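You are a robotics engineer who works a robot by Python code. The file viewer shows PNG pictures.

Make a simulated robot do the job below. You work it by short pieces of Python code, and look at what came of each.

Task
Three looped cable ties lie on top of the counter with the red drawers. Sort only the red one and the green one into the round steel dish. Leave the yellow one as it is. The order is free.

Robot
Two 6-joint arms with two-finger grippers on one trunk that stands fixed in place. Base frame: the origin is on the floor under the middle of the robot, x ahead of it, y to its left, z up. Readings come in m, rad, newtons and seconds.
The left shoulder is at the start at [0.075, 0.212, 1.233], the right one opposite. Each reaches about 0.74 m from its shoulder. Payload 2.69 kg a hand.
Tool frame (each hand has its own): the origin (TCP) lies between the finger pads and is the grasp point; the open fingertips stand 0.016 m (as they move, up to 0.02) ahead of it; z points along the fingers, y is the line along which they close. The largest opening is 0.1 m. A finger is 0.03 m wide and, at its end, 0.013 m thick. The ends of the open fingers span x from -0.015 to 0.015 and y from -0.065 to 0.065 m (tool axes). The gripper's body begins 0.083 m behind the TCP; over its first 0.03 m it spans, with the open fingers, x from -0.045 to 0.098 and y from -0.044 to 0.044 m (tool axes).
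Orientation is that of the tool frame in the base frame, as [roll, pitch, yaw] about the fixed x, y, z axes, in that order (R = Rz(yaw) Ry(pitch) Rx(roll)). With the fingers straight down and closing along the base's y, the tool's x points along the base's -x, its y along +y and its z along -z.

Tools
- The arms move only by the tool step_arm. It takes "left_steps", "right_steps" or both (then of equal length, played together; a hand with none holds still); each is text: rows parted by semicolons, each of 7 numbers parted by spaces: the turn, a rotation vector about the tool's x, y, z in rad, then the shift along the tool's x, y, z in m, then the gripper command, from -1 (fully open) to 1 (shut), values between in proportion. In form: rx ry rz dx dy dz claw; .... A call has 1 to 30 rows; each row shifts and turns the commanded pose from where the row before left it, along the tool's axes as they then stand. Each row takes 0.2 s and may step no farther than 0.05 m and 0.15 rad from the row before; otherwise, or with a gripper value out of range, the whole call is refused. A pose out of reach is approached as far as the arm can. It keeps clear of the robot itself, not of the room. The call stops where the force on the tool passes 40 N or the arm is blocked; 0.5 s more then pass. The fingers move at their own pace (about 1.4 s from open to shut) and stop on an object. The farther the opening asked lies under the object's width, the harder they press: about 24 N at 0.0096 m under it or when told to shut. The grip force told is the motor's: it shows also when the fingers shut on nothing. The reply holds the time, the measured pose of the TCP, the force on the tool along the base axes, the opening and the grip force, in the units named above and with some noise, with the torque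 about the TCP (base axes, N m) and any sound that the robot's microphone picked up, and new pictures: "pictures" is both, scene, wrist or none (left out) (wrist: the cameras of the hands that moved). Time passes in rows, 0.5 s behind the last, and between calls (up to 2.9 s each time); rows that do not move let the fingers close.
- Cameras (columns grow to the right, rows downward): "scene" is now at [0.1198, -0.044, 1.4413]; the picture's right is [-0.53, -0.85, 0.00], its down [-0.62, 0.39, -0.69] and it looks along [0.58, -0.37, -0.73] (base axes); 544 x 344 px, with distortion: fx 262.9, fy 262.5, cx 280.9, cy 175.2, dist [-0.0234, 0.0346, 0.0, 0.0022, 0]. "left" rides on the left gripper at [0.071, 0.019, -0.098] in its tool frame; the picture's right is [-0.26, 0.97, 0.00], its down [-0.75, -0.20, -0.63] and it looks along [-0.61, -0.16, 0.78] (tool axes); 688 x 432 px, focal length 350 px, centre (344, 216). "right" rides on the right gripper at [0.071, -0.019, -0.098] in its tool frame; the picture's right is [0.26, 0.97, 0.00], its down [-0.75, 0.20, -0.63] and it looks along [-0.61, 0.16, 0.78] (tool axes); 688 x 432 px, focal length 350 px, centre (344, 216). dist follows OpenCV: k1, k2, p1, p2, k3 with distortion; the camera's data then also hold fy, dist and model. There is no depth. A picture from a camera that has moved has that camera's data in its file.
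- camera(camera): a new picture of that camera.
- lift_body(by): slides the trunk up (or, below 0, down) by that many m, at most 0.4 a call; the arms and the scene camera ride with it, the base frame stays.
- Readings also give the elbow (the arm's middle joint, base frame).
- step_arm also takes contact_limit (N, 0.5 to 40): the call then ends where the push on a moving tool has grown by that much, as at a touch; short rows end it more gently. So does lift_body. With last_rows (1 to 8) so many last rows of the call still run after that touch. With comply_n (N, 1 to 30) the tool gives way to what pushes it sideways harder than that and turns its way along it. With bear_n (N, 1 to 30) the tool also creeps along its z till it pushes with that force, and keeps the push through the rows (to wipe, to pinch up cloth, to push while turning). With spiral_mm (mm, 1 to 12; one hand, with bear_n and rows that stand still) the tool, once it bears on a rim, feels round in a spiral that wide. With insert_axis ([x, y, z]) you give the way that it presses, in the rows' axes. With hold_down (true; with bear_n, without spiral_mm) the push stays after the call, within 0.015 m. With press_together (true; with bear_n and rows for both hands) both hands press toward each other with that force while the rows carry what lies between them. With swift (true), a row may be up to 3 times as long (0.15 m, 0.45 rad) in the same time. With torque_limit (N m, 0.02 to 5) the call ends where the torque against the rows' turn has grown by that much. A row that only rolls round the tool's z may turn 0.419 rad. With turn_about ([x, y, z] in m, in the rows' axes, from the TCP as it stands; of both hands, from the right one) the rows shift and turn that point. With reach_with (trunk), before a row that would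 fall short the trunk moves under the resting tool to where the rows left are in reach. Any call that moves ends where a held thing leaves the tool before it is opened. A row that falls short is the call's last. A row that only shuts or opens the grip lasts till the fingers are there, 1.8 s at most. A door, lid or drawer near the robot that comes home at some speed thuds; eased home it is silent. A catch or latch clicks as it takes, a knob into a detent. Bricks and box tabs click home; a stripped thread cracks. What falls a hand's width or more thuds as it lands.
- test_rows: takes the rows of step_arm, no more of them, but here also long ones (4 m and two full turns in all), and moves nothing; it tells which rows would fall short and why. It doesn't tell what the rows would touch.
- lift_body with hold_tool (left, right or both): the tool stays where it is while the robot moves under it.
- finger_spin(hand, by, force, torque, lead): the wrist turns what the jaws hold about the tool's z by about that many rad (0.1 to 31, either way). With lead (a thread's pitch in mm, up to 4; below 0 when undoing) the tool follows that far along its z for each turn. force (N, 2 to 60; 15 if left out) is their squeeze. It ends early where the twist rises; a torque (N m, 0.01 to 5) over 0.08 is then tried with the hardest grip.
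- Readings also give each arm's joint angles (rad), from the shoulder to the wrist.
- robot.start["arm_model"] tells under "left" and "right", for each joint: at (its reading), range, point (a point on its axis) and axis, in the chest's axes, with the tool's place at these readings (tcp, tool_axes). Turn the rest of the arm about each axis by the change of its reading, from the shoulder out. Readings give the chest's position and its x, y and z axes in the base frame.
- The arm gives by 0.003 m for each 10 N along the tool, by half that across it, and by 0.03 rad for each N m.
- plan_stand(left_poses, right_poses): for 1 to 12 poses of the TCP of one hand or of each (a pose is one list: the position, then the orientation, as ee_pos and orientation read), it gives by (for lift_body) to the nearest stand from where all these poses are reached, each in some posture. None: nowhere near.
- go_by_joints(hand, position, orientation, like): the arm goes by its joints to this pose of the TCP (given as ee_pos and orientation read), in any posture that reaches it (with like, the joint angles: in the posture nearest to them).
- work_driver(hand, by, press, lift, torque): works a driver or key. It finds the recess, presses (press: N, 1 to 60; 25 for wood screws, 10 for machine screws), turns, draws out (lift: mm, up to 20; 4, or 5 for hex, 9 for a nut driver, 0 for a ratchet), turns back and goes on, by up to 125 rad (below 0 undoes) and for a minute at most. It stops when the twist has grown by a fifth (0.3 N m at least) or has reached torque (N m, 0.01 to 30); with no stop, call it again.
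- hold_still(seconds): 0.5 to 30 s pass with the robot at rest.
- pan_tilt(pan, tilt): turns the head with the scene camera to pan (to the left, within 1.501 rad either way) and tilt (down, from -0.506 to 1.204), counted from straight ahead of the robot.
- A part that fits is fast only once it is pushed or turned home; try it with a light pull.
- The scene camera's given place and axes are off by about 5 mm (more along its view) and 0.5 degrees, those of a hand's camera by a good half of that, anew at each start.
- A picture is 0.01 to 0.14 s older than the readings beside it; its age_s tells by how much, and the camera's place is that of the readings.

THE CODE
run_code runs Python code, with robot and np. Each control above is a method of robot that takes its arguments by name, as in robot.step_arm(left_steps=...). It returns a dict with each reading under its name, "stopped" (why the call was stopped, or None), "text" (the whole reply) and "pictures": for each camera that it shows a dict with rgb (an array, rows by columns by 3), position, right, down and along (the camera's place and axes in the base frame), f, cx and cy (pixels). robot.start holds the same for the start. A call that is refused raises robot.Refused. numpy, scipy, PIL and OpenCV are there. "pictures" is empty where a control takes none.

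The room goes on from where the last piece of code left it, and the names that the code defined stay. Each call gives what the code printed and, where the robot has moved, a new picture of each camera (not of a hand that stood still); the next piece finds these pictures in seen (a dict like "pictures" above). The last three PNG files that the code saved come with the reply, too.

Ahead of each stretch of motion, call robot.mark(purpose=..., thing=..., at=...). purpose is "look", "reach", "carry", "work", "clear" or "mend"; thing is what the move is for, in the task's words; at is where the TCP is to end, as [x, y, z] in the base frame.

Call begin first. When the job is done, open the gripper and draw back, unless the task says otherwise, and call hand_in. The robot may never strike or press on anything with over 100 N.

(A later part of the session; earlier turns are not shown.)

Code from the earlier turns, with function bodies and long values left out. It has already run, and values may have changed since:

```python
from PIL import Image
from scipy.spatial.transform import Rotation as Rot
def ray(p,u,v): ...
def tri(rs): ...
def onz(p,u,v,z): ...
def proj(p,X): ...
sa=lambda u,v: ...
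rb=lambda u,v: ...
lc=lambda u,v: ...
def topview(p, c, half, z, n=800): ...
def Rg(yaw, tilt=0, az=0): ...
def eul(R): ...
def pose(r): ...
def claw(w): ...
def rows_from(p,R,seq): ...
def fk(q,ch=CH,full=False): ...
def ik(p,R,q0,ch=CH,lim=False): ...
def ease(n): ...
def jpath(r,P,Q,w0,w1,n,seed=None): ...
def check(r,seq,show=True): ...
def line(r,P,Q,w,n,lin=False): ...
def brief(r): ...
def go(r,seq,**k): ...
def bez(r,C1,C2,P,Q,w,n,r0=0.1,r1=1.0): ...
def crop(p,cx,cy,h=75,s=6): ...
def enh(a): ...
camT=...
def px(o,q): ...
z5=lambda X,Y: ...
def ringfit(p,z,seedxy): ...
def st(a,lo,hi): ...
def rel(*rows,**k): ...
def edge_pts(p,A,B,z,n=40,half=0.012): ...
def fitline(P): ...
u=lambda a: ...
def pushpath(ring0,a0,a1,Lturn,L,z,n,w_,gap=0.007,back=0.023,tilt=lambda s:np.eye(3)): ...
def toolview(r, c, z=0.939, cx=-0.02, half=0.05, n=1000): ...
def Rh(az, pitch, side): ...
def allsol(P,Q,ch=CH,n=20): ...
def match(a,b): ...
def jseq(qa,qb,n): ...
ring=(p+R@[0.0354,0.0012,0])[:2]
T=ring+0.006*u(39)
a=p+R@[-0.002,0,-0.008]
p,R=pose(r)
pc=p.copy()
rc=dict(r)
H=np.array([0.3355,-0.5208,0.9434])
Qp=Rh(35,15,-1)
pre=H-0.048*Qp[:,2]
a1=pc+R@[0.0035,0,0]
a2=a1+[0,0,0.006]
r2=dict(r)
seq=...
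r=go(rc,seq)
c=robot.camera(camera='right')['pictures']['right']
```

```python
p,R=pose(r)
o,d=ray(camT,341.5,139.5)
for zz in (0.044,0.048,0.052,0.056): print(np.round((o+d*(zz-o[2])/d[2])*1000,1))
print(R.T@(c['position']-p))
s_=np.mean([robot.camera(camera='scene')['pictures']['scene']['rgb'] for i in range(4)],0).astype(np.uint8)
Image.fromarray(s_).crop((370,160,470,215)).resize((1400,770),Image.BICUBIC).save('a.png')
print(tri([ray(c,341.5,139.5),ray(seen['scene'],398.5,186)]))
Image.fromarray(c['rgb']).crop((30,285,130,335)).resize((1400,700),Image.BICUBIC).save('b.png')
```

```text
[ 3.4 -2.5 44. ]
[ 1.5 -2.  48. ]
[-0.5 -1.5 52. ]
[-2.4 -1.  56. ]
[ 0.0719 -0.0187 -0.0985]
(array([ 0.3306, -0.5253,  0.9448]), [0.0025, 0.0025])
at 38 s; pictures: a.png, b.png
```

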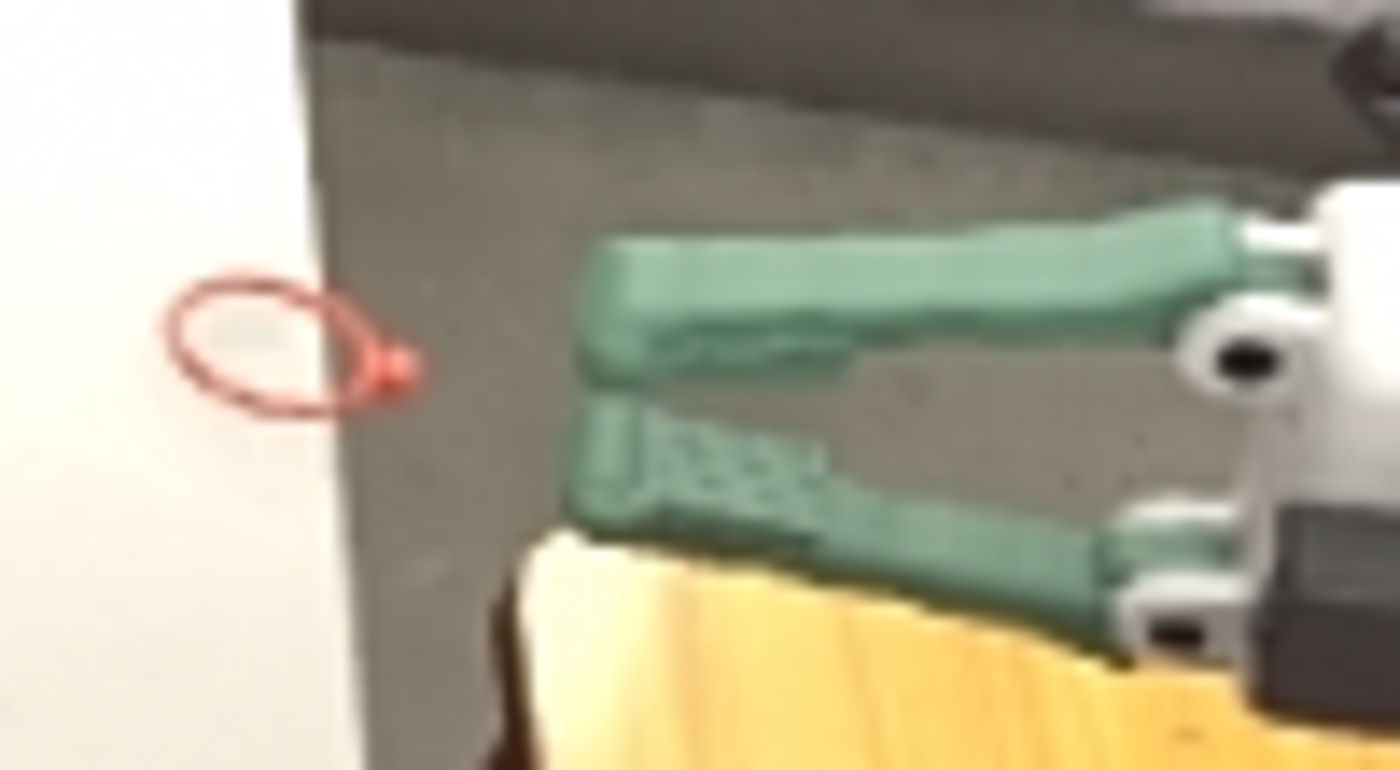

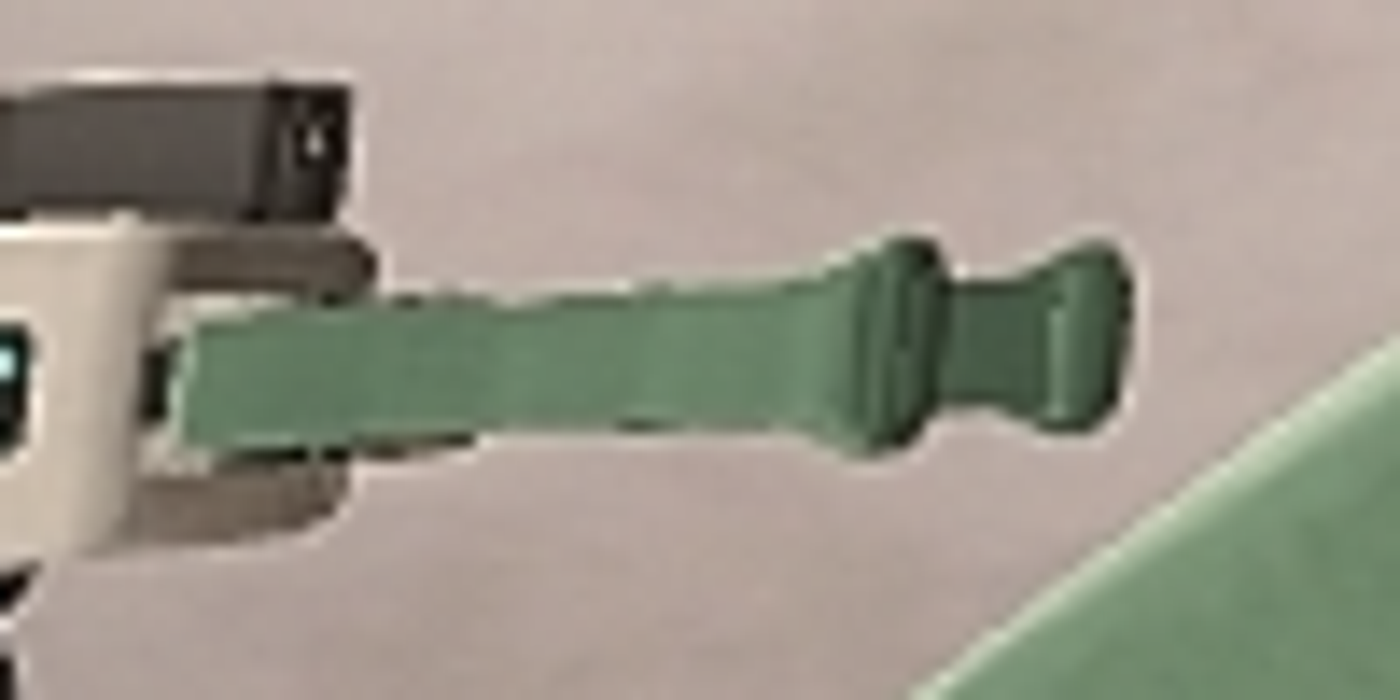

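```python
r=rel(*[(0.002*d,0,0.039*d,.0215) for d in np.diff(np.r_[0,ease(7)])])
c=robot.camera(camera='right')['pictures']['right'];ch2=c
Image.fromarray(c['rgb']).crop((260,80,440,260)).resize((900,900),Image.LANCZOS).save('a.png')
s_=np.mean([robot.camera(camera='scene')['pictures']['scene']['rgb'] for i in range(3)],0).astype(np.uint8)
Image.fromarray(s_).crop((370,160,470,215)).resize((1400,770),Image.BICUBIC).save('b.png')
```

```text
stopped: None
t: 40.1
right_ee_pos: [0.33, -0.5293, 0.9465]
right_orientation: [-1.836, 0.003, -0.959]
right_wrist_force: [0.3, -0.4, 0.3]
right_ft_torque: [-0.04, 0.02, 0.02]
right_grip_width: 0.0215
right_grasp_force: 0.1
right_joint angles: [-0.255, 1.019, 0.0, 0.77, -0.4, 1.372, -0.525]
right_elbow: [0.0378, -0.4571, 1.083]
right joints allow a turn about the tool's z of: [3.491, -2.443]
chest position: [-0.0011, -0.0005, 1.232]
at 40 s; pictures: scene, right, a.png, b.png
```

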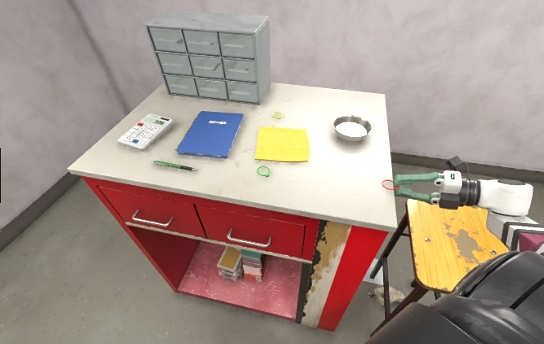

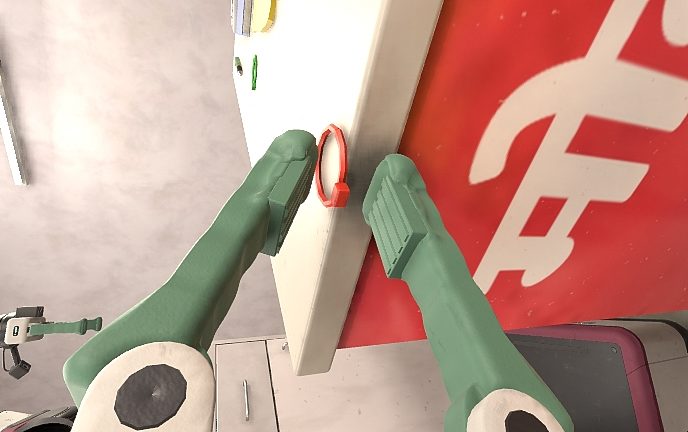

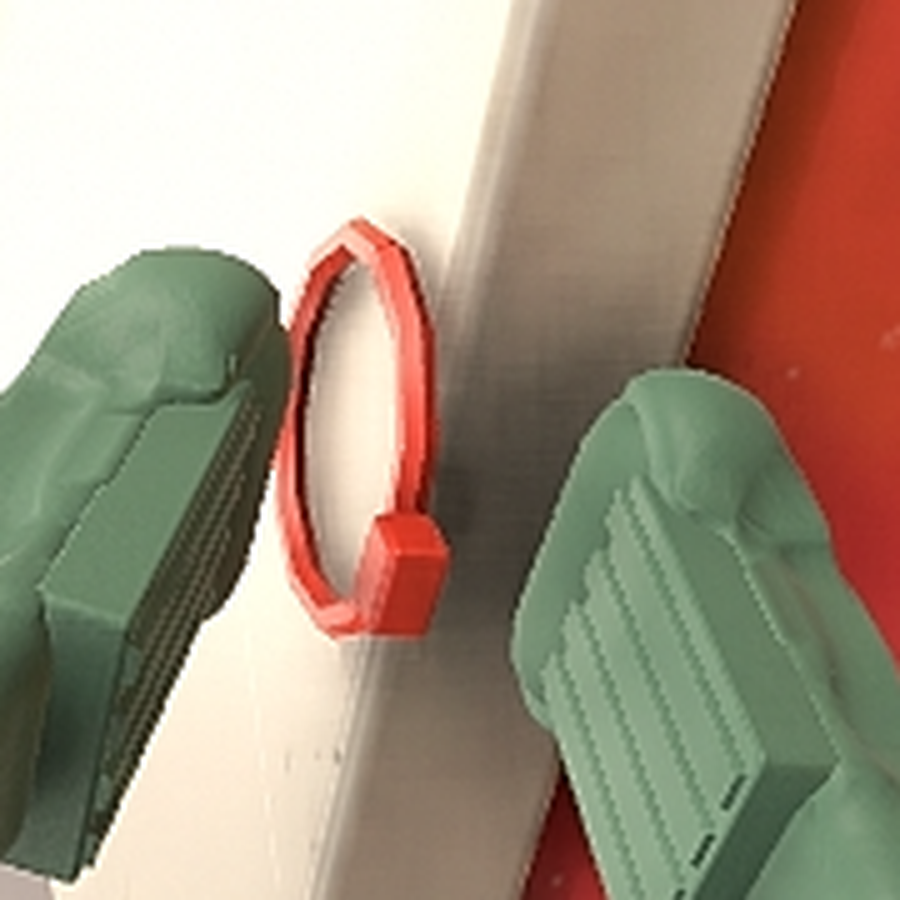

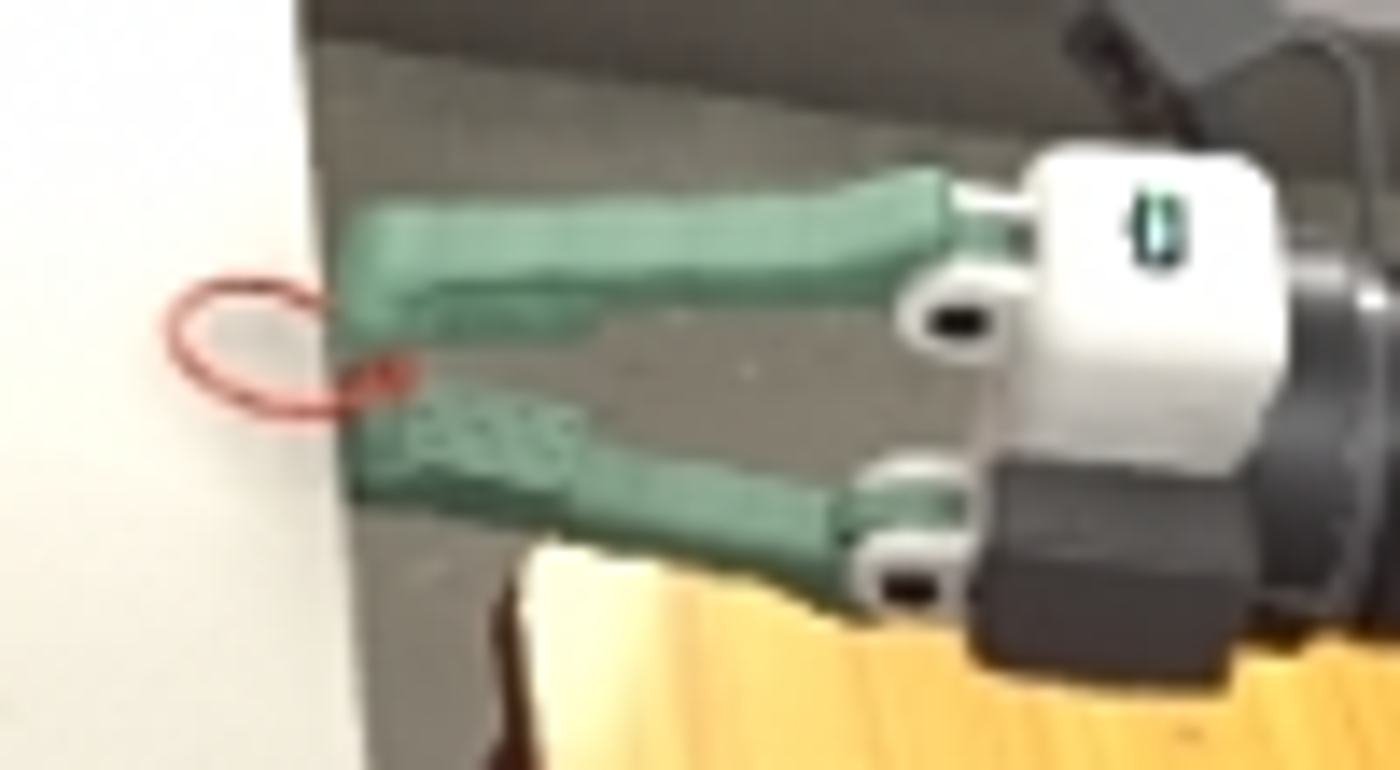

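```python
o,d=ray(camT,340,194.5);print([np.round((o+d*(zz-o[2])/d[2])*1000,1) for zz in (0.008,0.012)])
r=rel((-0.001,0,0.001,.012),(0,0,0,.0),(0,0,0,.0))
c=robot.camera(camera='right')['pictures']['right'];ch3=c
Image.fromarray(c['rgb']).crop((260,80,440,260)).resize((900,900),Image.LANCZOS).save('a.png')
s_=np.mean([robot.camera(camera='scene')['pictures']['scene']['rgb'] for i in range(3)],0).astype(np.uint8)
Image.fromarray(s_).crop((370,160,470,215)).resize((1400,770),Image.BICUBIC).save('b.png')
```

```text
[array([-0.5, -1.7,  8. ]), array([-3.3, -1.1, 12. ])]
stopped: None
t: 41.3
right_ee_pos: [0.3294, -0.5281, 0.9461]
right_orientation: [-1.835, 0.001, -0.956]
right_wrist_force: [-0.2, 0.9, 0.6]
right_mean force: [0.18, 0.21, 0.69]
right_ft_torque: [-0.02, -0.03, 0.02]
right_grip_width: 0.0051
right_grasp_force: 22.9
right_joint angles: [-0.262, 1.019, 0.0, 0.784, -0.394, 1.363, -0.525]
right_elbow: [0.0366, -0.4565, 1.0809]
right joints allow a turn about the tool's z of: [3.491, -2.443]
chest position: [-0.0012, -0.0003, 1.232]
at 41 s; pictures: scene, right, a.png, b.png
```

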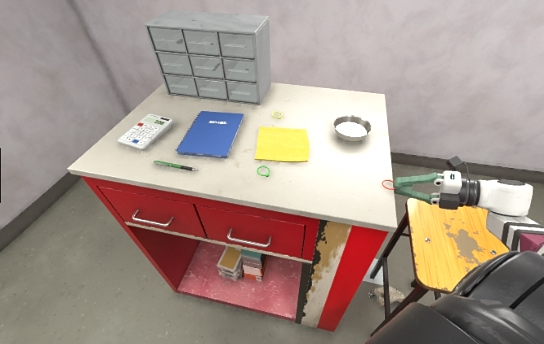

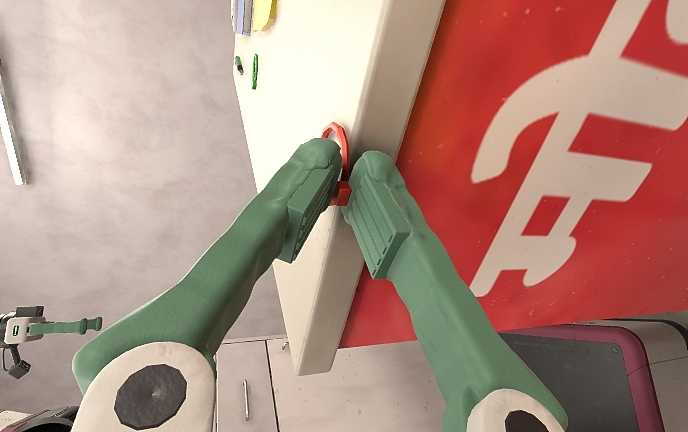

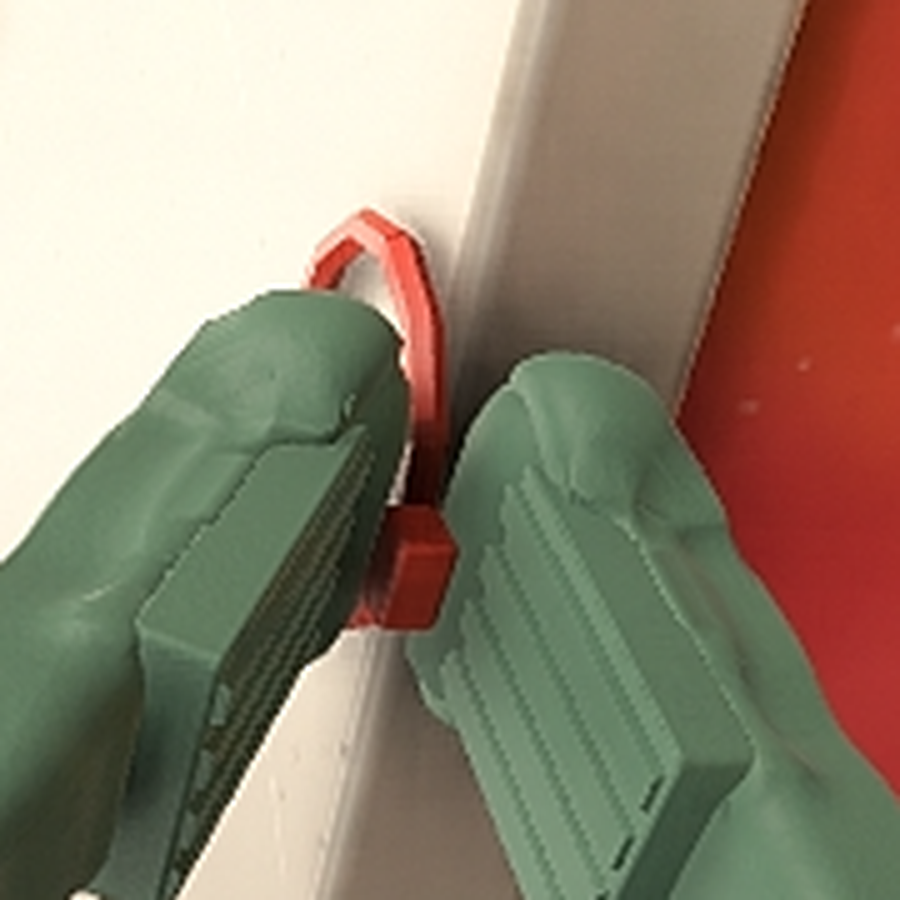

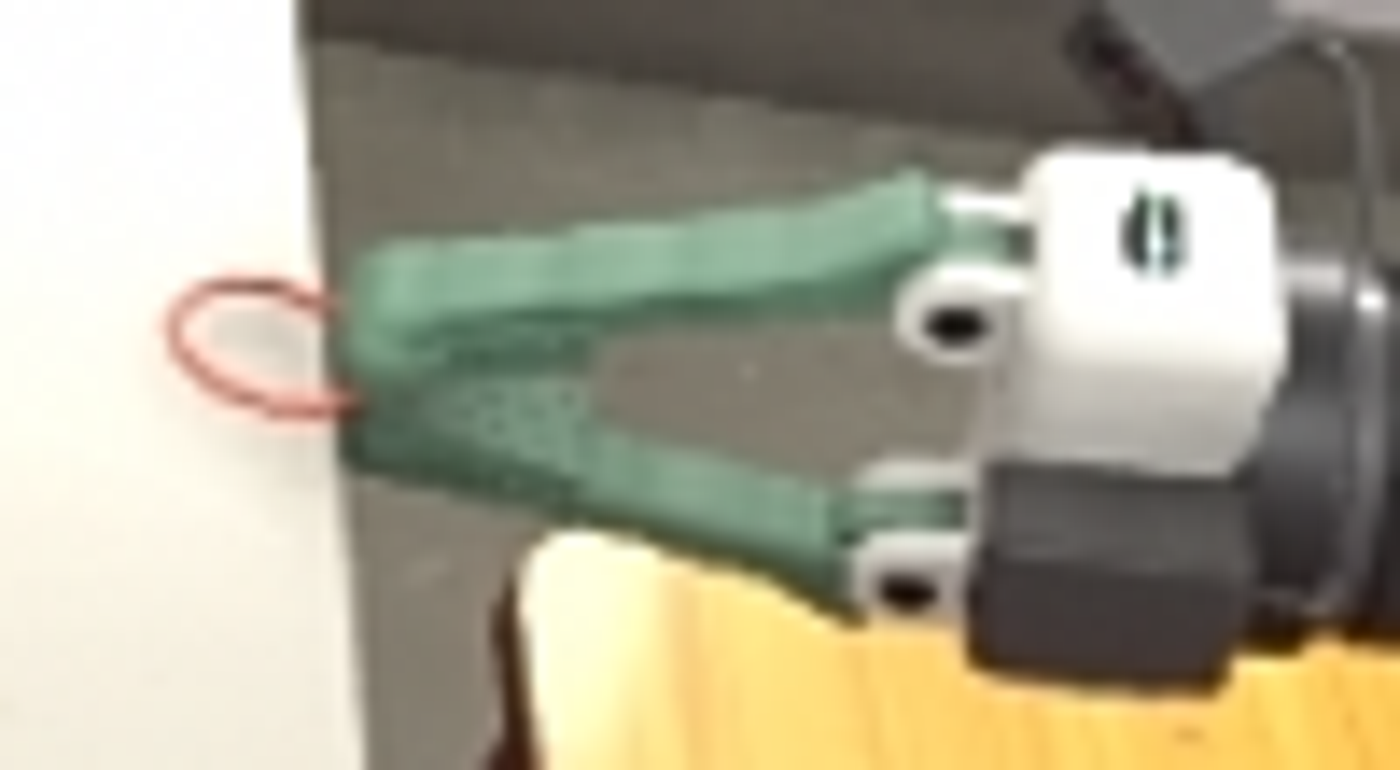

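```python
p,R=pose(r)
RD=Rh(-15,58,-1)
seq=bez(r,p+[0,0,0.085],(0.42,-0.52,1.055),(0.553,-0.571,1.035),RD,0.0,19,r0=0.1)
rows=check(r,seq+[((0.557,-0.572,0.987),RD,0)])
```

```text
[ 0.3295 -0.5281  0.9507] [ 0.7884  0.557  -0.2611] 0.005 0.0 [-0.27  1.03  0.    0.8  -0.39  1.36 -0.52] 0.0
[ 0.33   -0.5281  0.9576] [ 0.7884  0.557  -0.2611] 0.007 0.0 [-0.29  1.05  0.    0.84 -0.37  1.34 -0.51] 0.0
[ 0.3313 -0.528   0.9664] [ 0.7884  0.557  -0.2611] 0.009 0.0 [-0.31  1.07  0.    0.88 -0.34  1.31 -0.5 ] 0.0
[ 0.334  -0.5278  0.9765] [ 0.7971  0.5324 -0.285 ] 0.011 0.04 [-0.38  1.12  0.    1.   -0.29  1.21 -0.46] 0.0
[ 0.3386 -0.5277  0.9875] [ 0.8089  0.4888 -0.3266] 0.012 0.07 [-0.48  1.18  0.    1.14 -0.21  1.06 -0.43] 0.0
[ 0.3455 -0.5276  0.9985] [ 0.8173  0.4388 -0.3735] 0.013 0.078 [-0.57  1.27  0.    1.28 -0.12  0.91 -0.41] 0.0
[ 0.3551 -0.5278  1.009 ] [ 0.8203  0.3833 -0.4245] 0.014 0.085 [-0.66  1.37  0.    1.41 -0.    0.75 -0.41] 0.0
[ 0.3675 -0.5284  1.0185] [ 0.8165  0.324  -0.4779] 0.016 0.091 [-0.75  1.5   0.    1.54  0.2   0.6  -0.46] 0.0
[ 0.3828 -0.5295  1.0265] [ 0.805   0.2625 -0.5321] 0.017 0.094 [-0.84  1.66  0.    1.65  0.5   0.47 -0.59] 0.0027
[ 0.4005 -0.5315  1.0329] [ 0.7857  0.2007 -0.5851] 0.019 0.095 [-0.73  1.65  0.    1.61  0.19  0.37 -0.24] 0.0027
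[ 0.4201 -0.5344  1.0374] [ 0.7592  0.1407 -0.6355] 0.02 0.094 [-0.8   1.81  0.    1.71  0.57  0.24 -0.43] 0.0
[ 0.441  -0.5382  1.0403] [ 0.7268  0.0841 -0.6817] 0.021 0.091 [-0.86  2.07  0.    1.77  1.3   0.2  -0.89] 0.0
[ 0.4623 -0.5429  1.0415] [ 0.6903  0.0325 -0.7228] 0.022 0.085 [-0.98  2.29  0.    1.7   1.52  0.29 -0.87] 0.0
[ 0.4832 -0.5482  1.0415] [ 0.6521 -0.0131 -0.758 ] 0.022 0.078 [-1.08  2.42  0.    1.6   1.48  0.32 -0.66] 0.0
[ 0.5028 -0.5538  1.0406] [ 0.6145 -0.0519 -0.7872] 0.02 0.07 [-1.17  2.51  0.    1.47  1.33  0.34 -0.38] 0.0
[ 0.5202 -0.5593  1.0391] [ 0.5798 -0.0836 -0.8104] 0.018 0.059 [-1.27  2.58  0.    1.31  1.14  0.39 -0.07] 0.0
[ 0.5347 -0.5642  1.0375] [ 0.5502 -0.1083 -0.828 ] 0.015 0.048 [-1.36  2.63  0.    1.14  0.97  0.46  0.2 ] 0.0
[ 0.5458 -0.5683  1.0361] [ 0.5271 -0.126  -0.8404] 0.012 0.036 [-1.45  2.67  0.    0.97  0.87  0.53  0.4 ] 0.0
[ 0.553 -0.571  1.035] [ 0.5119 -0.1372 -0.848 ] 0.008 0.023 [-1.53  2.7   0.    0.83  0.81  0.6   0.53] 0.0
[ 0.557 -0.572  0.987] [ 0.5119 -0.1372 -0.848 ] 0.048 0.0 [-1.76  2.78  0.    0.64  1.01  0.64  0.49] 0.0
right hand would fall short: row 9, 10, 16, 17, 18, 19, 20 (row 9: the arm can't take that pose from this posture; short by 0.006 m and 0.035 rad; another posture of the arm reaches the last pose; with reach_with the robot looks for a place from which the rows are in reach)
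at 41 s; pictures: scene
```

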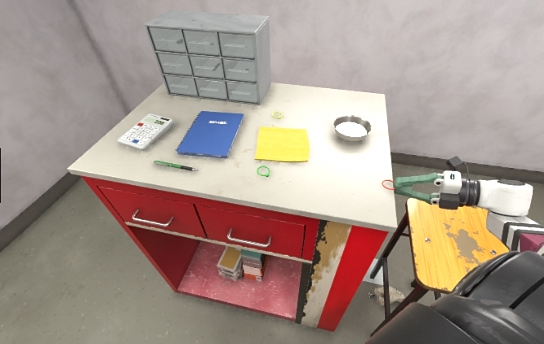

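```python
sm=lambda s,a,b:(lambda x:0.5*x+0.5*x*x*(3-2*x))(float(np.clip((s-a)/(b-a),0,1)))
def carry(r,az0,P,az1=-15,n=20):
    p,R=pose(r);ss=ease(n);E=R@Rh(az0,15,-1).T;ev=Rot.from_matrix(E).as_rotvec()
    pos=[x[0] for x in bez(r,p+[0,0,0.085],(0.42,-0.51,1.055),P,R,0.0,n)]
    return [(x,Rot.from_rotvec(ev*(1-s)).as_matrix()@Rh(az0+(az1-az0)*sm(s,0.45,1),15+43*sm(s,0.12,0.85),-1),0.0) for x,s in zip(pos,ss)]
seq=carry(r,35,(0.553,-0.571,1.035))
rows=check(r,seq+[((0.557,-0.572,0.987),RD,0)])
```

```text
[ 0.3295 -0.5281  0.9504] [ 0.7884  0.5569 -0.2611] 0.004 0.0 [-0.27  1.03  0.    0.8  -0.39  1.36 -0.52] 0.0
[ 0.3299 -0.528   0.9568] [ 0.7885  0.5569 -0.261 ] 0.006 0.0 [-0.29  1.04  0.    0.83 -0.37  1.34 -0.51] 0.0
[ 0.331  -0.5278  0.965 ] [ 0.7886  0.5568 -0.261 ] 0.008 0.0 [-0.31  1.07  0.    0.88 -0.35  1.32 -0.5 ] 0.0
[ 0.3333 -0.5275  0.9744] [ 0.7886  0.5565 -0.2617] 0.01 0.001 [-0.33  1.09  0.    0.92 -0.32  1.29 -0.48] 0.0
[ 0.3372 -0.527   0.9847] [ 0.7816  0.5513 -0.2919] 0.011 0.031 [-0.37  1.14  0.    0.99 -0.3   1.23 -0.46] 0.0
[ 0.3431 -0.5264  0.9952] [ 0.7697  0.5427 -0.3361] 0.012 0.047 [-0.4   1.2   0.    1.06 -0.29  1.17 -0.42] 0.0
[ 0.3514 -0.5259  1.0054] [ 0.7513  0.5295 -0.3939] 0.013 0.062 [-0.42  1.26  0.    1.11 -0.3   1.11 -0.36] 0.0
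[ 0.3622 -0.5256  1.0148] [ 0.7249  0.5107 -0.4624] 0.014 0.076 [-0.42  1.32  0.    1.15 -0.35  1.07 -0.28] 0.0
[ 0.3756 -0.5258  1.0231] [ 0.6899  0.4857 -0.5368] 0.016 0.086 [-0.38  1.38  0.    1.15 -0.45  1.05 -0.16] 0.0
[ 0.3913 -0.5267  1.0299] [ 0.6692  0.4227 -0.6112] 0.017 0.104 [-0.35  1.43  0.    1.18 -0.55  0.98 -0.  ] 0.0
[ 0.4091 -0.5285  1.0352] [ 0.6563  0.3272 -0.6799] 0.019 0.135 [-0.3   1.47  0.    1.22 -0.71  0.9   0.23] 0.0
[ 0.4283 -0.5314  1.0388] [ 0.6356  0.2247 -0.7386] 0.02 0.148 [-0.18  1.48  0.    1.22 -0.97  0.9   0.54] 0.0
[ 0.4485 -0.5354  1.0409] [ 0.6059  0.1291 -0.785 ] 0.021 0.148 [-0.    1.44  0.    1.19 -1.27  0.98  0.84] 0.0
[ 0.4687 -0.5403  1.0416] [ 0.5718  0.0491 -0.8189] 0.021 0.136 [ 0.18  1.37  0.    1.14 -1.53  1.1   1.06] 0.0
[ 0.4883 -0.546   1.0413] [ 0.54   -0.0124 -0.8416] 0.02 0.116 [ 0.33  1.3   0.    1.08 -1.73  1.2   1.19] 0.0
[ 0.5064 -0.5521  1.0403] [ 0.5264 -0.0584 -0.8482] 0.019 0.088 [ 0.45  1.25  0.    1.   -1.87  1.24  1.26] 0.0
[ 0.5225 -0.5581  1.0389] [ 0.5216 -0.0924 -0.8481] 0.017 0.065 [ 0.53  1.2   0.    0.92 -1.98  1.25  1.29] 0.0
[ 0.5359 -0.5635  1.0374] [ 0.5171 -0.1154 -0.8481] 0.015 0.044 [ 0.61  1.16  0.    0.84 -2.06  1.25  1.29] 0.0
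[ 0.5462 -0.5679  1.036 ] [ 0.5138 -0.1295 -0.8481] 0.011 0.027 [ 0.67  1.13  0.    0.76 -2.11  1.24  1.28] 0.0
[ 0.553 -0.571  1.035] [ 0.5119 -0.1372 -0.848 ] 0.008 0.015 [ 0.72  1.11  0.    0.7  -2.14  1.23  1.26] 0.0
[ 0.557 -0.572  0.987] [ 0.5119 -0.1372 -0.848 ] 0.048 0.0 [ 0.69  1.04  0.    0.59 -2.14  1.11  1.19] 0.0
every row is in reach
at 41 s; pictures: scene
```

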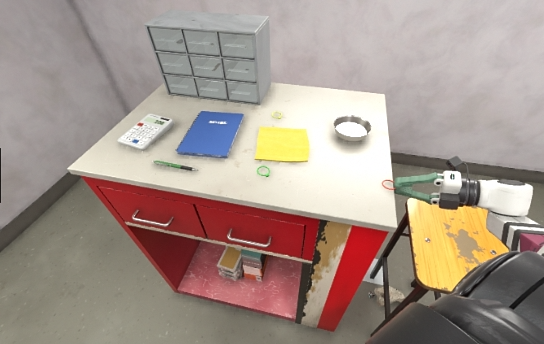

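```python
robot.mark(purpose='carry',thing='red cable tie',at=[0.557,-0.572,0.987])
r=go(r,carry(r,35,(0.553,-0.571,1.035),n=21))
c=robot.camera(camera='right')['pictures']['right'];cd=c
Image.fromarray(c['rgb']).resize((1376,864),Image.LANCZOS).save('a.png')
s_=np.mean([robot.camera(camera='scene')['pictures']['scene']['rgb'] for i in range(3)],0).astype(np.uint8)
Image.fromarray(s_).crop((315,75,405,155)).resize((1080,960),Image.BICUBIC).save('b.png')
```

```text
stopped: None
t: 46.0
right_ee_pos: [0.5539, -0.5703, 1.0352]
right_orientation: [-2.586, 0.002, -1.834]
right_wrist_force: [0.5, -0.5, -0.9]
right_ft_torque: [-0.02, 0.01, -0.03]
right_grip_width: 0.0051
right_grasp_force: 22.6
right_joint angles: [0.717, 1.112, 0.0, 0.698, -2.142, 1.229, 1.258]
right_elbow: [0.2339, -0.4504, 1.1759]
right joints allow a turn about the tool's z of: [1.745, -4.189]
chest position: [0.0003, 0.0006, 1.2346]
at 46 s; pictures: scene, right, a.png, b.png
```

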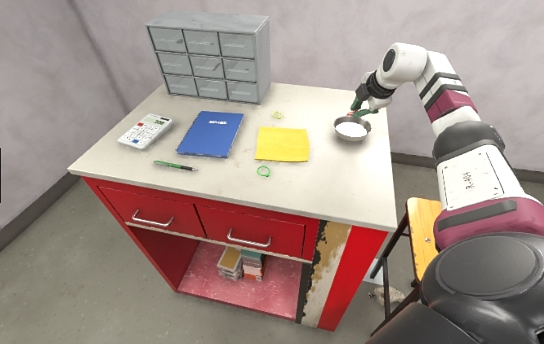

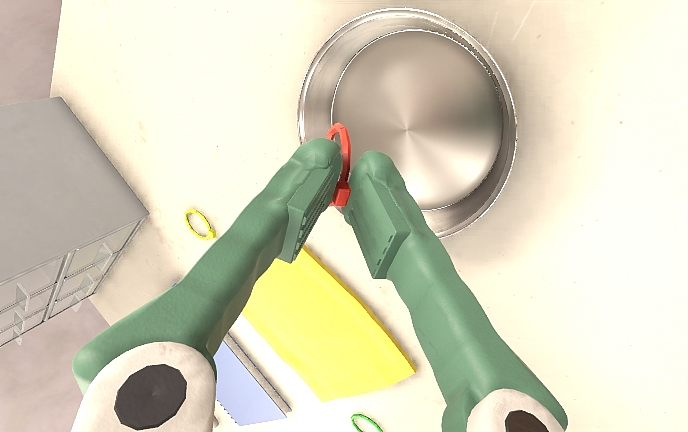

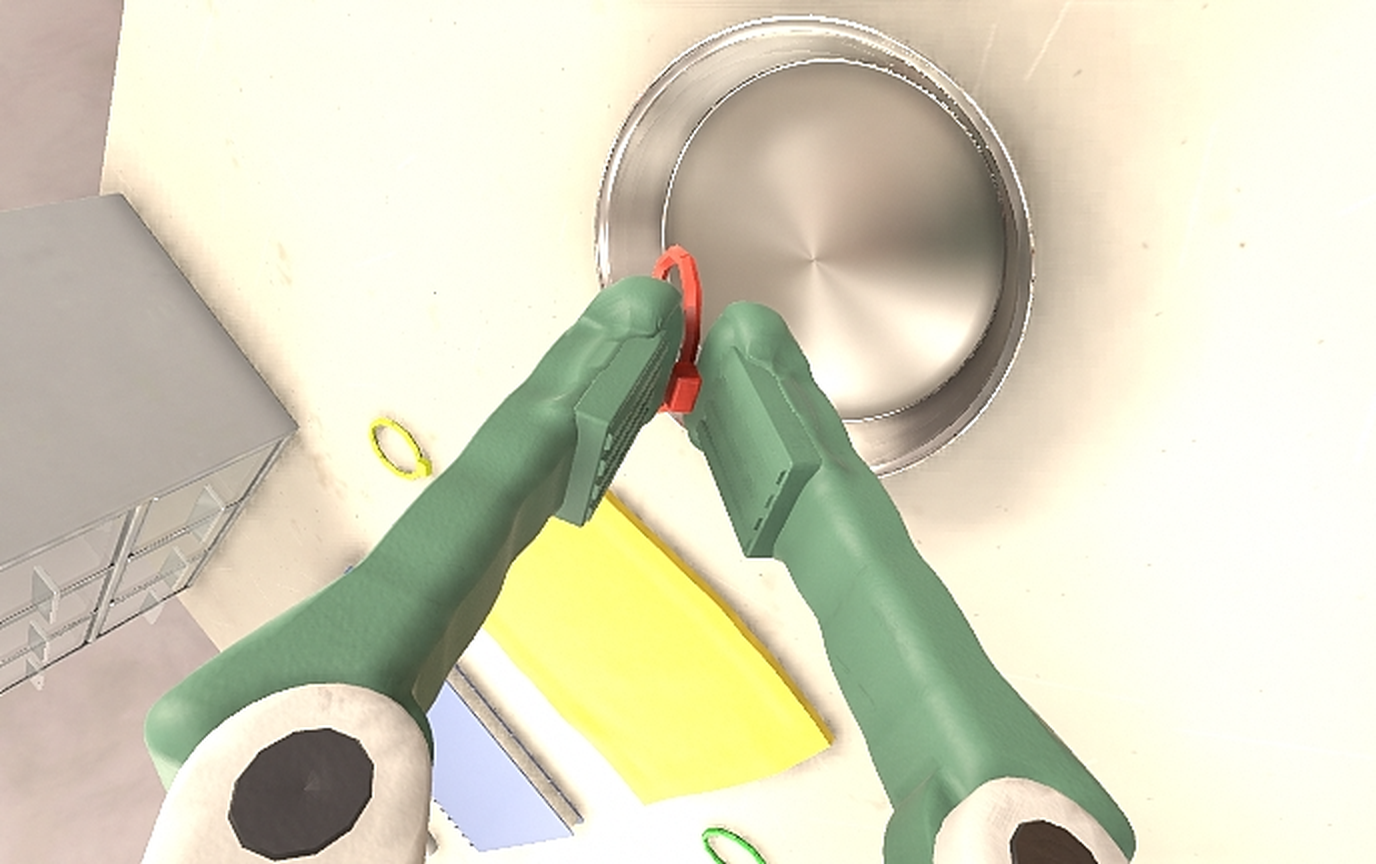

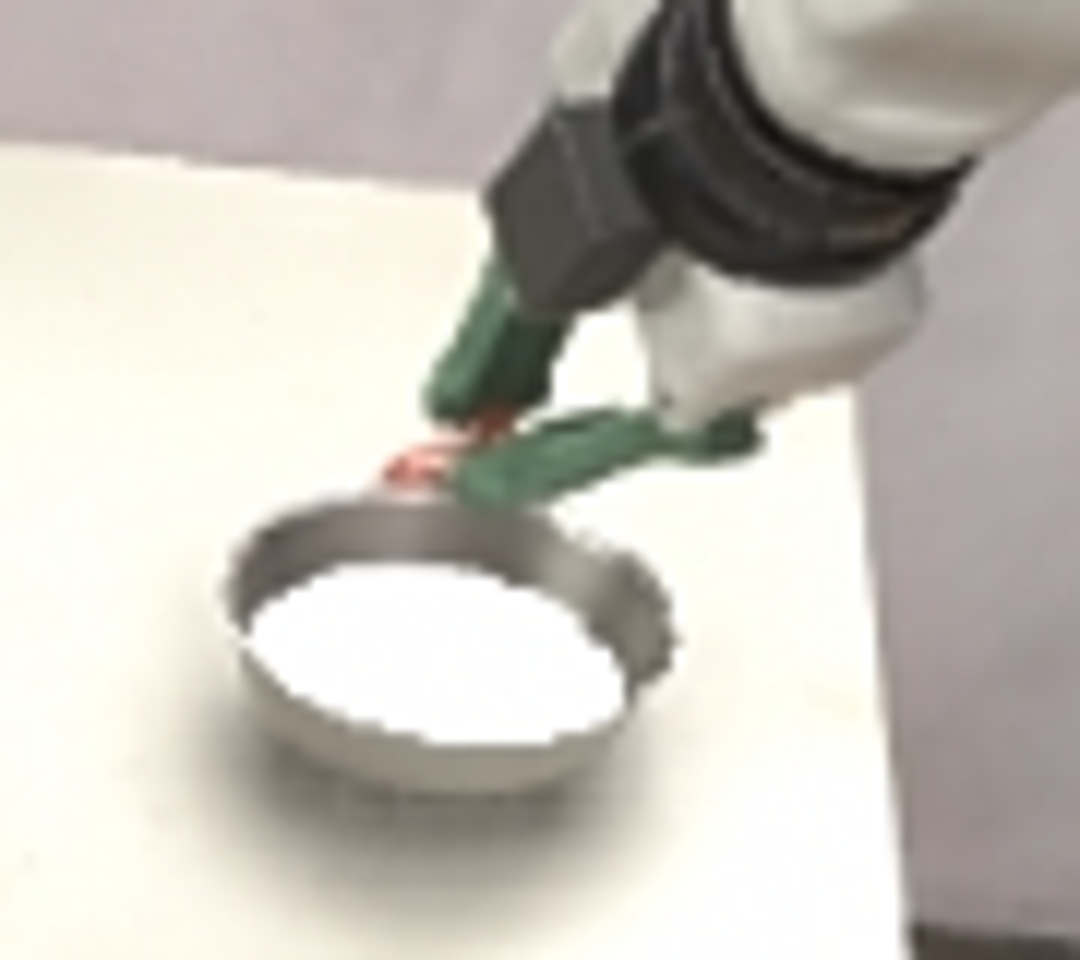

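```python
print(onz(c,407,130,0.941),onz(c,407,130,0.944))
def circ(P):
    s=np.linalg.lstsq(np.c_[2*P,np.ones(len(P))],(P**2).sum(1),rcond=None)[0];return s[:2],round(np.sqrt(s[2]+s[0]**2+s[1]**2),4)
print('floor',circ(np.array([onz(c,a/2,b/2,0.942)[:2] for a,b in [(664,230),(700,122),(830,60),(960,125),(1005,250),(950,385),(860,420)]])))
for z in (0.965,0.97,0.975): print(z,circ(np.array([onz(c,a/2,b/2,z)[:2] for a,b in [(596,240),(650,90),(810,14),(960,85),(1035,260),(980,415),(885,476)]])))
p,R=pose(r);print(R)
```

```text
[ 0.5674 -0.5701  0.941 ] [ 0.5663 -0.571   0.944 ]
floor (array([ 0.5671, -0.5699]), np.float64(0.05))
0.965 (array([ 0.5667, -0.5704]), np.float64(0.0586))
0.97 (array([ 0.5646, -0.5722]), np.float64(0.0568))
0.975 (array([ 0.5626, -0.5741]), np.float64(0.055))
[[-0.2602 -0.8201  0.5097]
 [-0.9656  0.2221 -0.1356]
 [-0.002  -0.5274 -0.8496]]
at 46 s; pictures: none, as the robot has not moved
```

```python
robot.mark(purpose='carry',thing='red cable tie',at=[0.5547,-0.5834,0.984])
r=go(r,line(r,(0.5547,-0.5834,0.984),RD,0.0,7))
if r['stopped'] is None:
    p,R=pose(r)
    robot.mark(purpose='clear',thing='red cable tie',at=[0.545,-0.56,1.03])
    r=go(r,[(p,R,0.0215)]+bez(r,p-0.025*R[:,2],(0.541,-0.574,1.02),(0.545,-0.56,1.03),R,0.0215,6))
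```

```text
stopped: None
t: 47.7
right_ee_pos: [0.553, -0.5826, 0.9886]
right_orientation: [-2.573, -0.003, -1.839]
right_wrist_force: [-2.5, 1.6, 6.5]
right_ft_torque: [0.05, -0.12, 0.05]
right_grip_width: 0.0051
right_grasp_force: 22.0
right_joint angles: [0.705, 1.051, 0.0, 0.532, -2.121, 1.08, 1.131]
right_elbow: [0.2425, -0.4412, 1.1601]
right joints allow a turn about the tool's z of: [1.745, -4.014]
chest position: [-0.0018, 0.0012, 1.233]
stopped: None
t: 51.1
right_ee_pos: [0.5465, -0.5627, 1.025]
right_orientation: [-2.58, -0.001, -1.837]
right_wrist_force: [0.7, -0.2, 0.8]
right_ft_torque: [-0.01, -0.01, 0.01]
right_grip_width: 0.0221
right_grasp_force: 0.0
right_joint angles: [0.63, 1.119, 0.0, 0.812, -2.119, 1.22, 1.333]
right_elbow: [0.2198, -0.4521, 1.1615]
right joints allow a turn about the tool's z of: [1.571, -4.189]
chest position: [0.0004, -0.0003, 1.233]
at 51 s; pictures: scene, right
```

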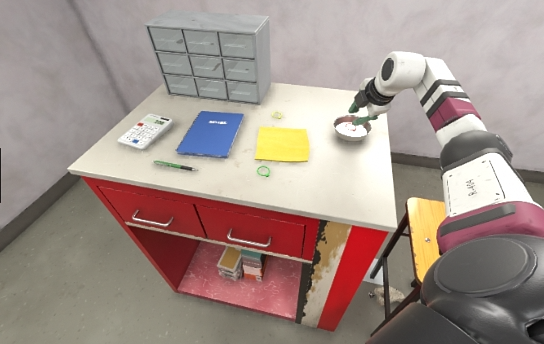

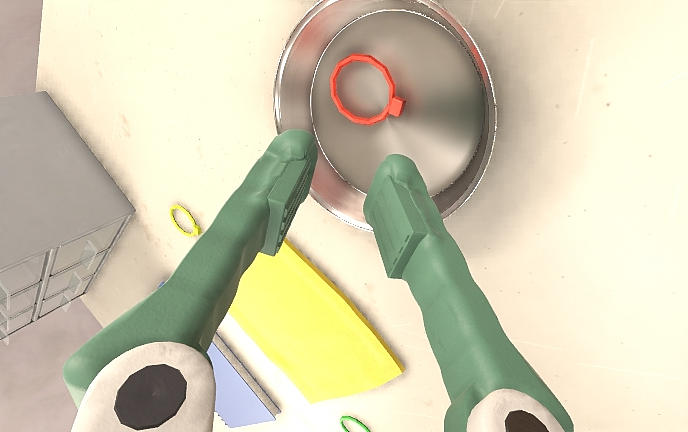

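```python
p,R=pose(r)
G=(0.569,-0.266,0.975)
seq=bez(r,p+[0,0.1,0.01],(0.565,-0.30,1.02),G,Rg(-180),.0215,18,r0=0)
rows=check(r,seq)
```

```text
[ 0.5465 -0.5568  1.0256] [ 0.5097 -0.1296 -0.8505] 0.006 0.037 [ 0.63  1.12  0.    0.83 -2.12  1.24  1.31] 0.0
[ 0.5466 -0.5471  1.0263] [ 0.5028 -0.1121 -0.8571] 0.01 0.058 [ 0.63  1.11  0.    0.86 -2.12  1.26  1.28] 0.0
[ 0.5469 -0.5337  1.0271] [ 0.4918 -0.0893 -0.8661] 0.013 0.079 [ 0.63  1.1   0.    0.89 -2.12  1.3   1.24] 0.0
[ 0.5475 -0.5164  1.0277] [ 0.4757 -0.0625 -0.8774] 0.017 0.097 [ 0.63  1.09  0.    0.94 -2.12  1.35  1.18] 0.0
[ 0.5485 -0.4955  1.028 ] [ 0.4535 -0.0335 -0.8906] 0.021 0.114 [ 0.65  1.07  0.    0.98 -2.13  1.4   1.12] 0.0
[ 0.5499 -0.4715  1.0275] [ 0.4246 -0.0044 -0.9054] 0.024 0.128 [ 0.66  1.04  0.    1.02 -2.16  1.47  1.05] 0.0
[ 0.5517 -0.445   1.0262] [ 0.389   0.0225 -0.921 ] 0.027 0.139 [ 0.69  0.99  0.    1.06 -2.19  1.54  0.97] 0.0
[ 0.5539 -0.4173  1.024 ] [ 0.3474  0.045  -0.9366] 0.028 0.146 [ 0.72  0.94  0.    1.09 -2.23  1.61  0.88] 0.0
[ 0.5562 -0.3896  1.0206] [ 0.3014  0.0615 -0.9515] 0.028 0.15 [ 0.76  0.88  0.    1.1  -2.29  1.68  0.78] 0.0
[ 0.5587 -0.3631  1.0163] [ 0.2531  0.0709 -0.9648] 0.027 0.15 [ 0.8   0.81  0.    1.1  -2.35  1.75  0.67] 0.0
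[ 0.5611 -0.339   1.011 ] [ 0.2046  0.073  -0.9761] 0.025 0.146 [ 0.83  0.74  0.    1.09 -2.41  1.8   0.56] 0.0
[ 0.5632 -0.3181  1.0051] [ 0.1584  0.0686 -0.985 ] 0.022 0.139 [ 0.87  0.68  0.    1.06 -2.47  1.84  0.44] 0.0
[ 0.565  -0.3011  0.9988] [ 0.1164  0.059  -0.9915] 0.018 0.128 [ 0.9   0.63  0.    1.03 -2.53  1.87  0.33] 0.0
[ 0.5665 -0.288   0.9925] [ 0.08    0.0461 -0.9957] 0.015 0.114 [ 0.93  0.59  0.    0.99 -2.59  1.88  0.23] 0.0
[ 0.5676 -0.2785  0.9867] [ 0.05    0.032  -0.9982] 0.011 0.097 [ 0.95  0.55  0.    0.95 -2.63  1.89  0.13] 0.0
[ 0.5683 -0.2721  0.9816] [ 0.0268  0.0185 -0.9995] 0.008 0.079 [ 0.96  0.52  0.    0.92 -2.67  1.89  0.06] 0.0
[ 0.5687 -0.2681  0.9776] [ 0.0102  0.0075 -0.9999] 0.006 0.058 [ 0.98  0.51  0.    0.89 -2.7   1.89  0.  ] 0.0
[ 0.569 -0.266  0.975] [ 0. -0. -1.] 0.003 0.037 [ 0.98  0.5   0.    0.87 -2.71  1.89 -0.04] 0.0
every row is in reach
at 51 s; pictures: scene
```

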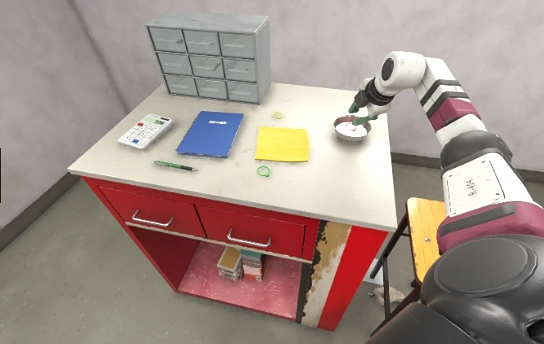

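```python
robot.mark(purpose='reach',thing='green cable tie',at=[0.569,-0.266,0.964])
r=go(r,bez(r,p+[0,0.1,0.01],(0.565,-0.30,1.02),G,Rg(-180),.0215,19,r0=0))
c=robot.camera(camera='right')['pictures']['right']
Image.fromarray(toolview(r,c,z=0.940,cx=-0.005)).save('a.png')
```

```text
stopped: None
t: 55.2
right_ee_pos: [0.5684, -0.2636, 0.976]
right_orientation: [-3.14, 0.0, 0.003]
right_wrist_force: [-0.3, -0.6, -0.6]
right_ft_torque: [0.02, 0.02, 0.03]
right_grip_width: 0.0221
right_grasp_force: 0.0
right_joint angles: [0.983, 0.497, 0.0, 0.881, -2.71, 1.895, -0.035]
right_elbow: [0.3363, -0.304, 1.1301]
right joints allow a turn about the tool's z of: [2.967, -2.967]
chest position: [0.0004, -0.0003, 1.233]
at 55 s; pictures: scene, right, a.png
```

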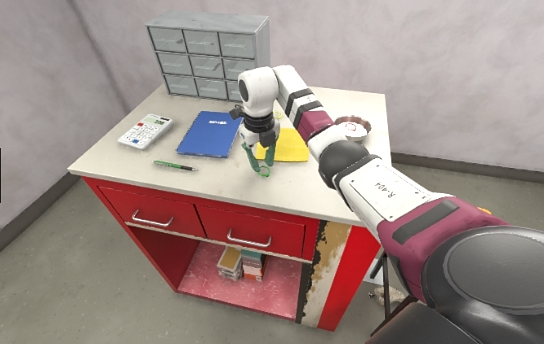

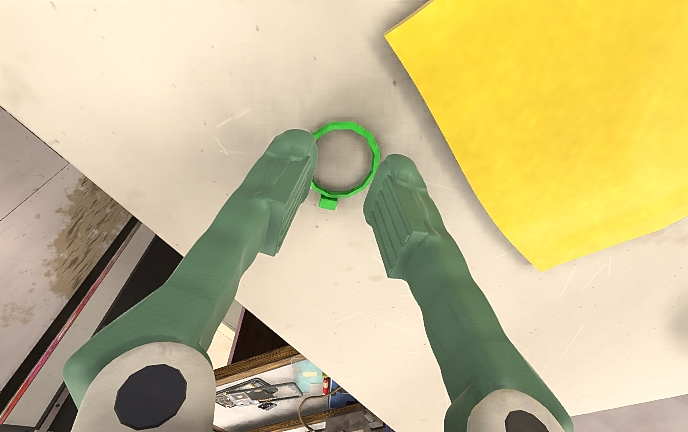

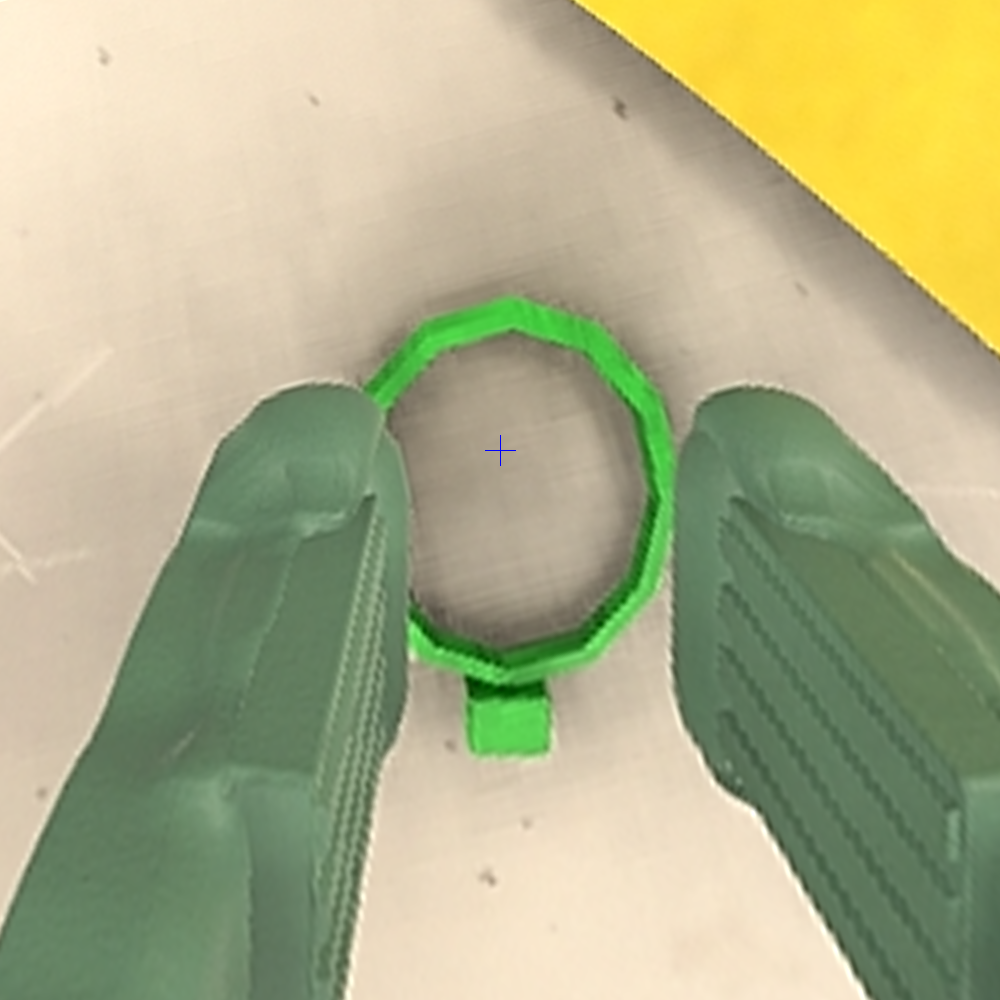

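```python
p,R=pose(r)
A=np.array([p[0],p[1]-0.0008,0.9612])
r=go(r,line(r,A,R,.0215,4))
if r['stopped'] is None and 2<r['right_wrist_force'][2]<12:
    B=np.r_[np.array([0.3545,-0.5054])+0.03*u(46),0.9612]
    rc=dict(r);rc['right_ee_pos']=list(A);rc['right_orientation']=eul(R)
    robot.mark(purpose='carry',thing='green cable tie',at=[0.3545,-0.5054,0.964])
    r=go(rc,line(rc,B,Rg(37-180),.0215,24))
c=robot.camera(camera='right')['pictures']['right']
Image.fromarray(toolview(r,c,z=0.940,cx=-0.02)).save('a.png')
```

```text
stopped: None
t: 56.3
right_ee_pos: [0.5682, -0.266, 0.9643]
right_orientation: [-3.139, -0.006, 0.003]
right_wrist_force: [2.2, -0.2, 6.5]
right_ft_torque: [0.09, -0.03, -0.04]
right_grip_width: 0.0217
right_grasp_force: 0.0
right_joint angles: [0.967, 0.49, 0.0, 0.86, -2.716, 1.857, -0.045]
right_elbow: [0.3326, -0.304, 1.1241]
right joints allow a turn about the tool's z of: [2.967, -2.967]
chest position: [-0.0011, 0.0006, 1.2333]
stopped: None
t: 61.4
right_ee_pos: [0.3745, -0.4832, 0.9639]
right_orientation: [-3.137, -0.005, 0.641]
right_wrist_force: [1.6, 1.2, 7.0]
right_ft_torque: [0.1, 0.05, -0.06]
right_grip_width: 0.0219
right_grasp_force: 0.2
right_joint angles: [0.222, 1.232, 0.0, 1.339, -1.932, 1.703, -0.796]
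right_elbow: [0.1376, -0.4814, 1.1448]
right joints allow a turn about the tool's z of: [3.665, -2.094]
chest position: [-0.0011, 0.0017, 1.2334]
at 61 s; pictures: scene, right, a.png
```

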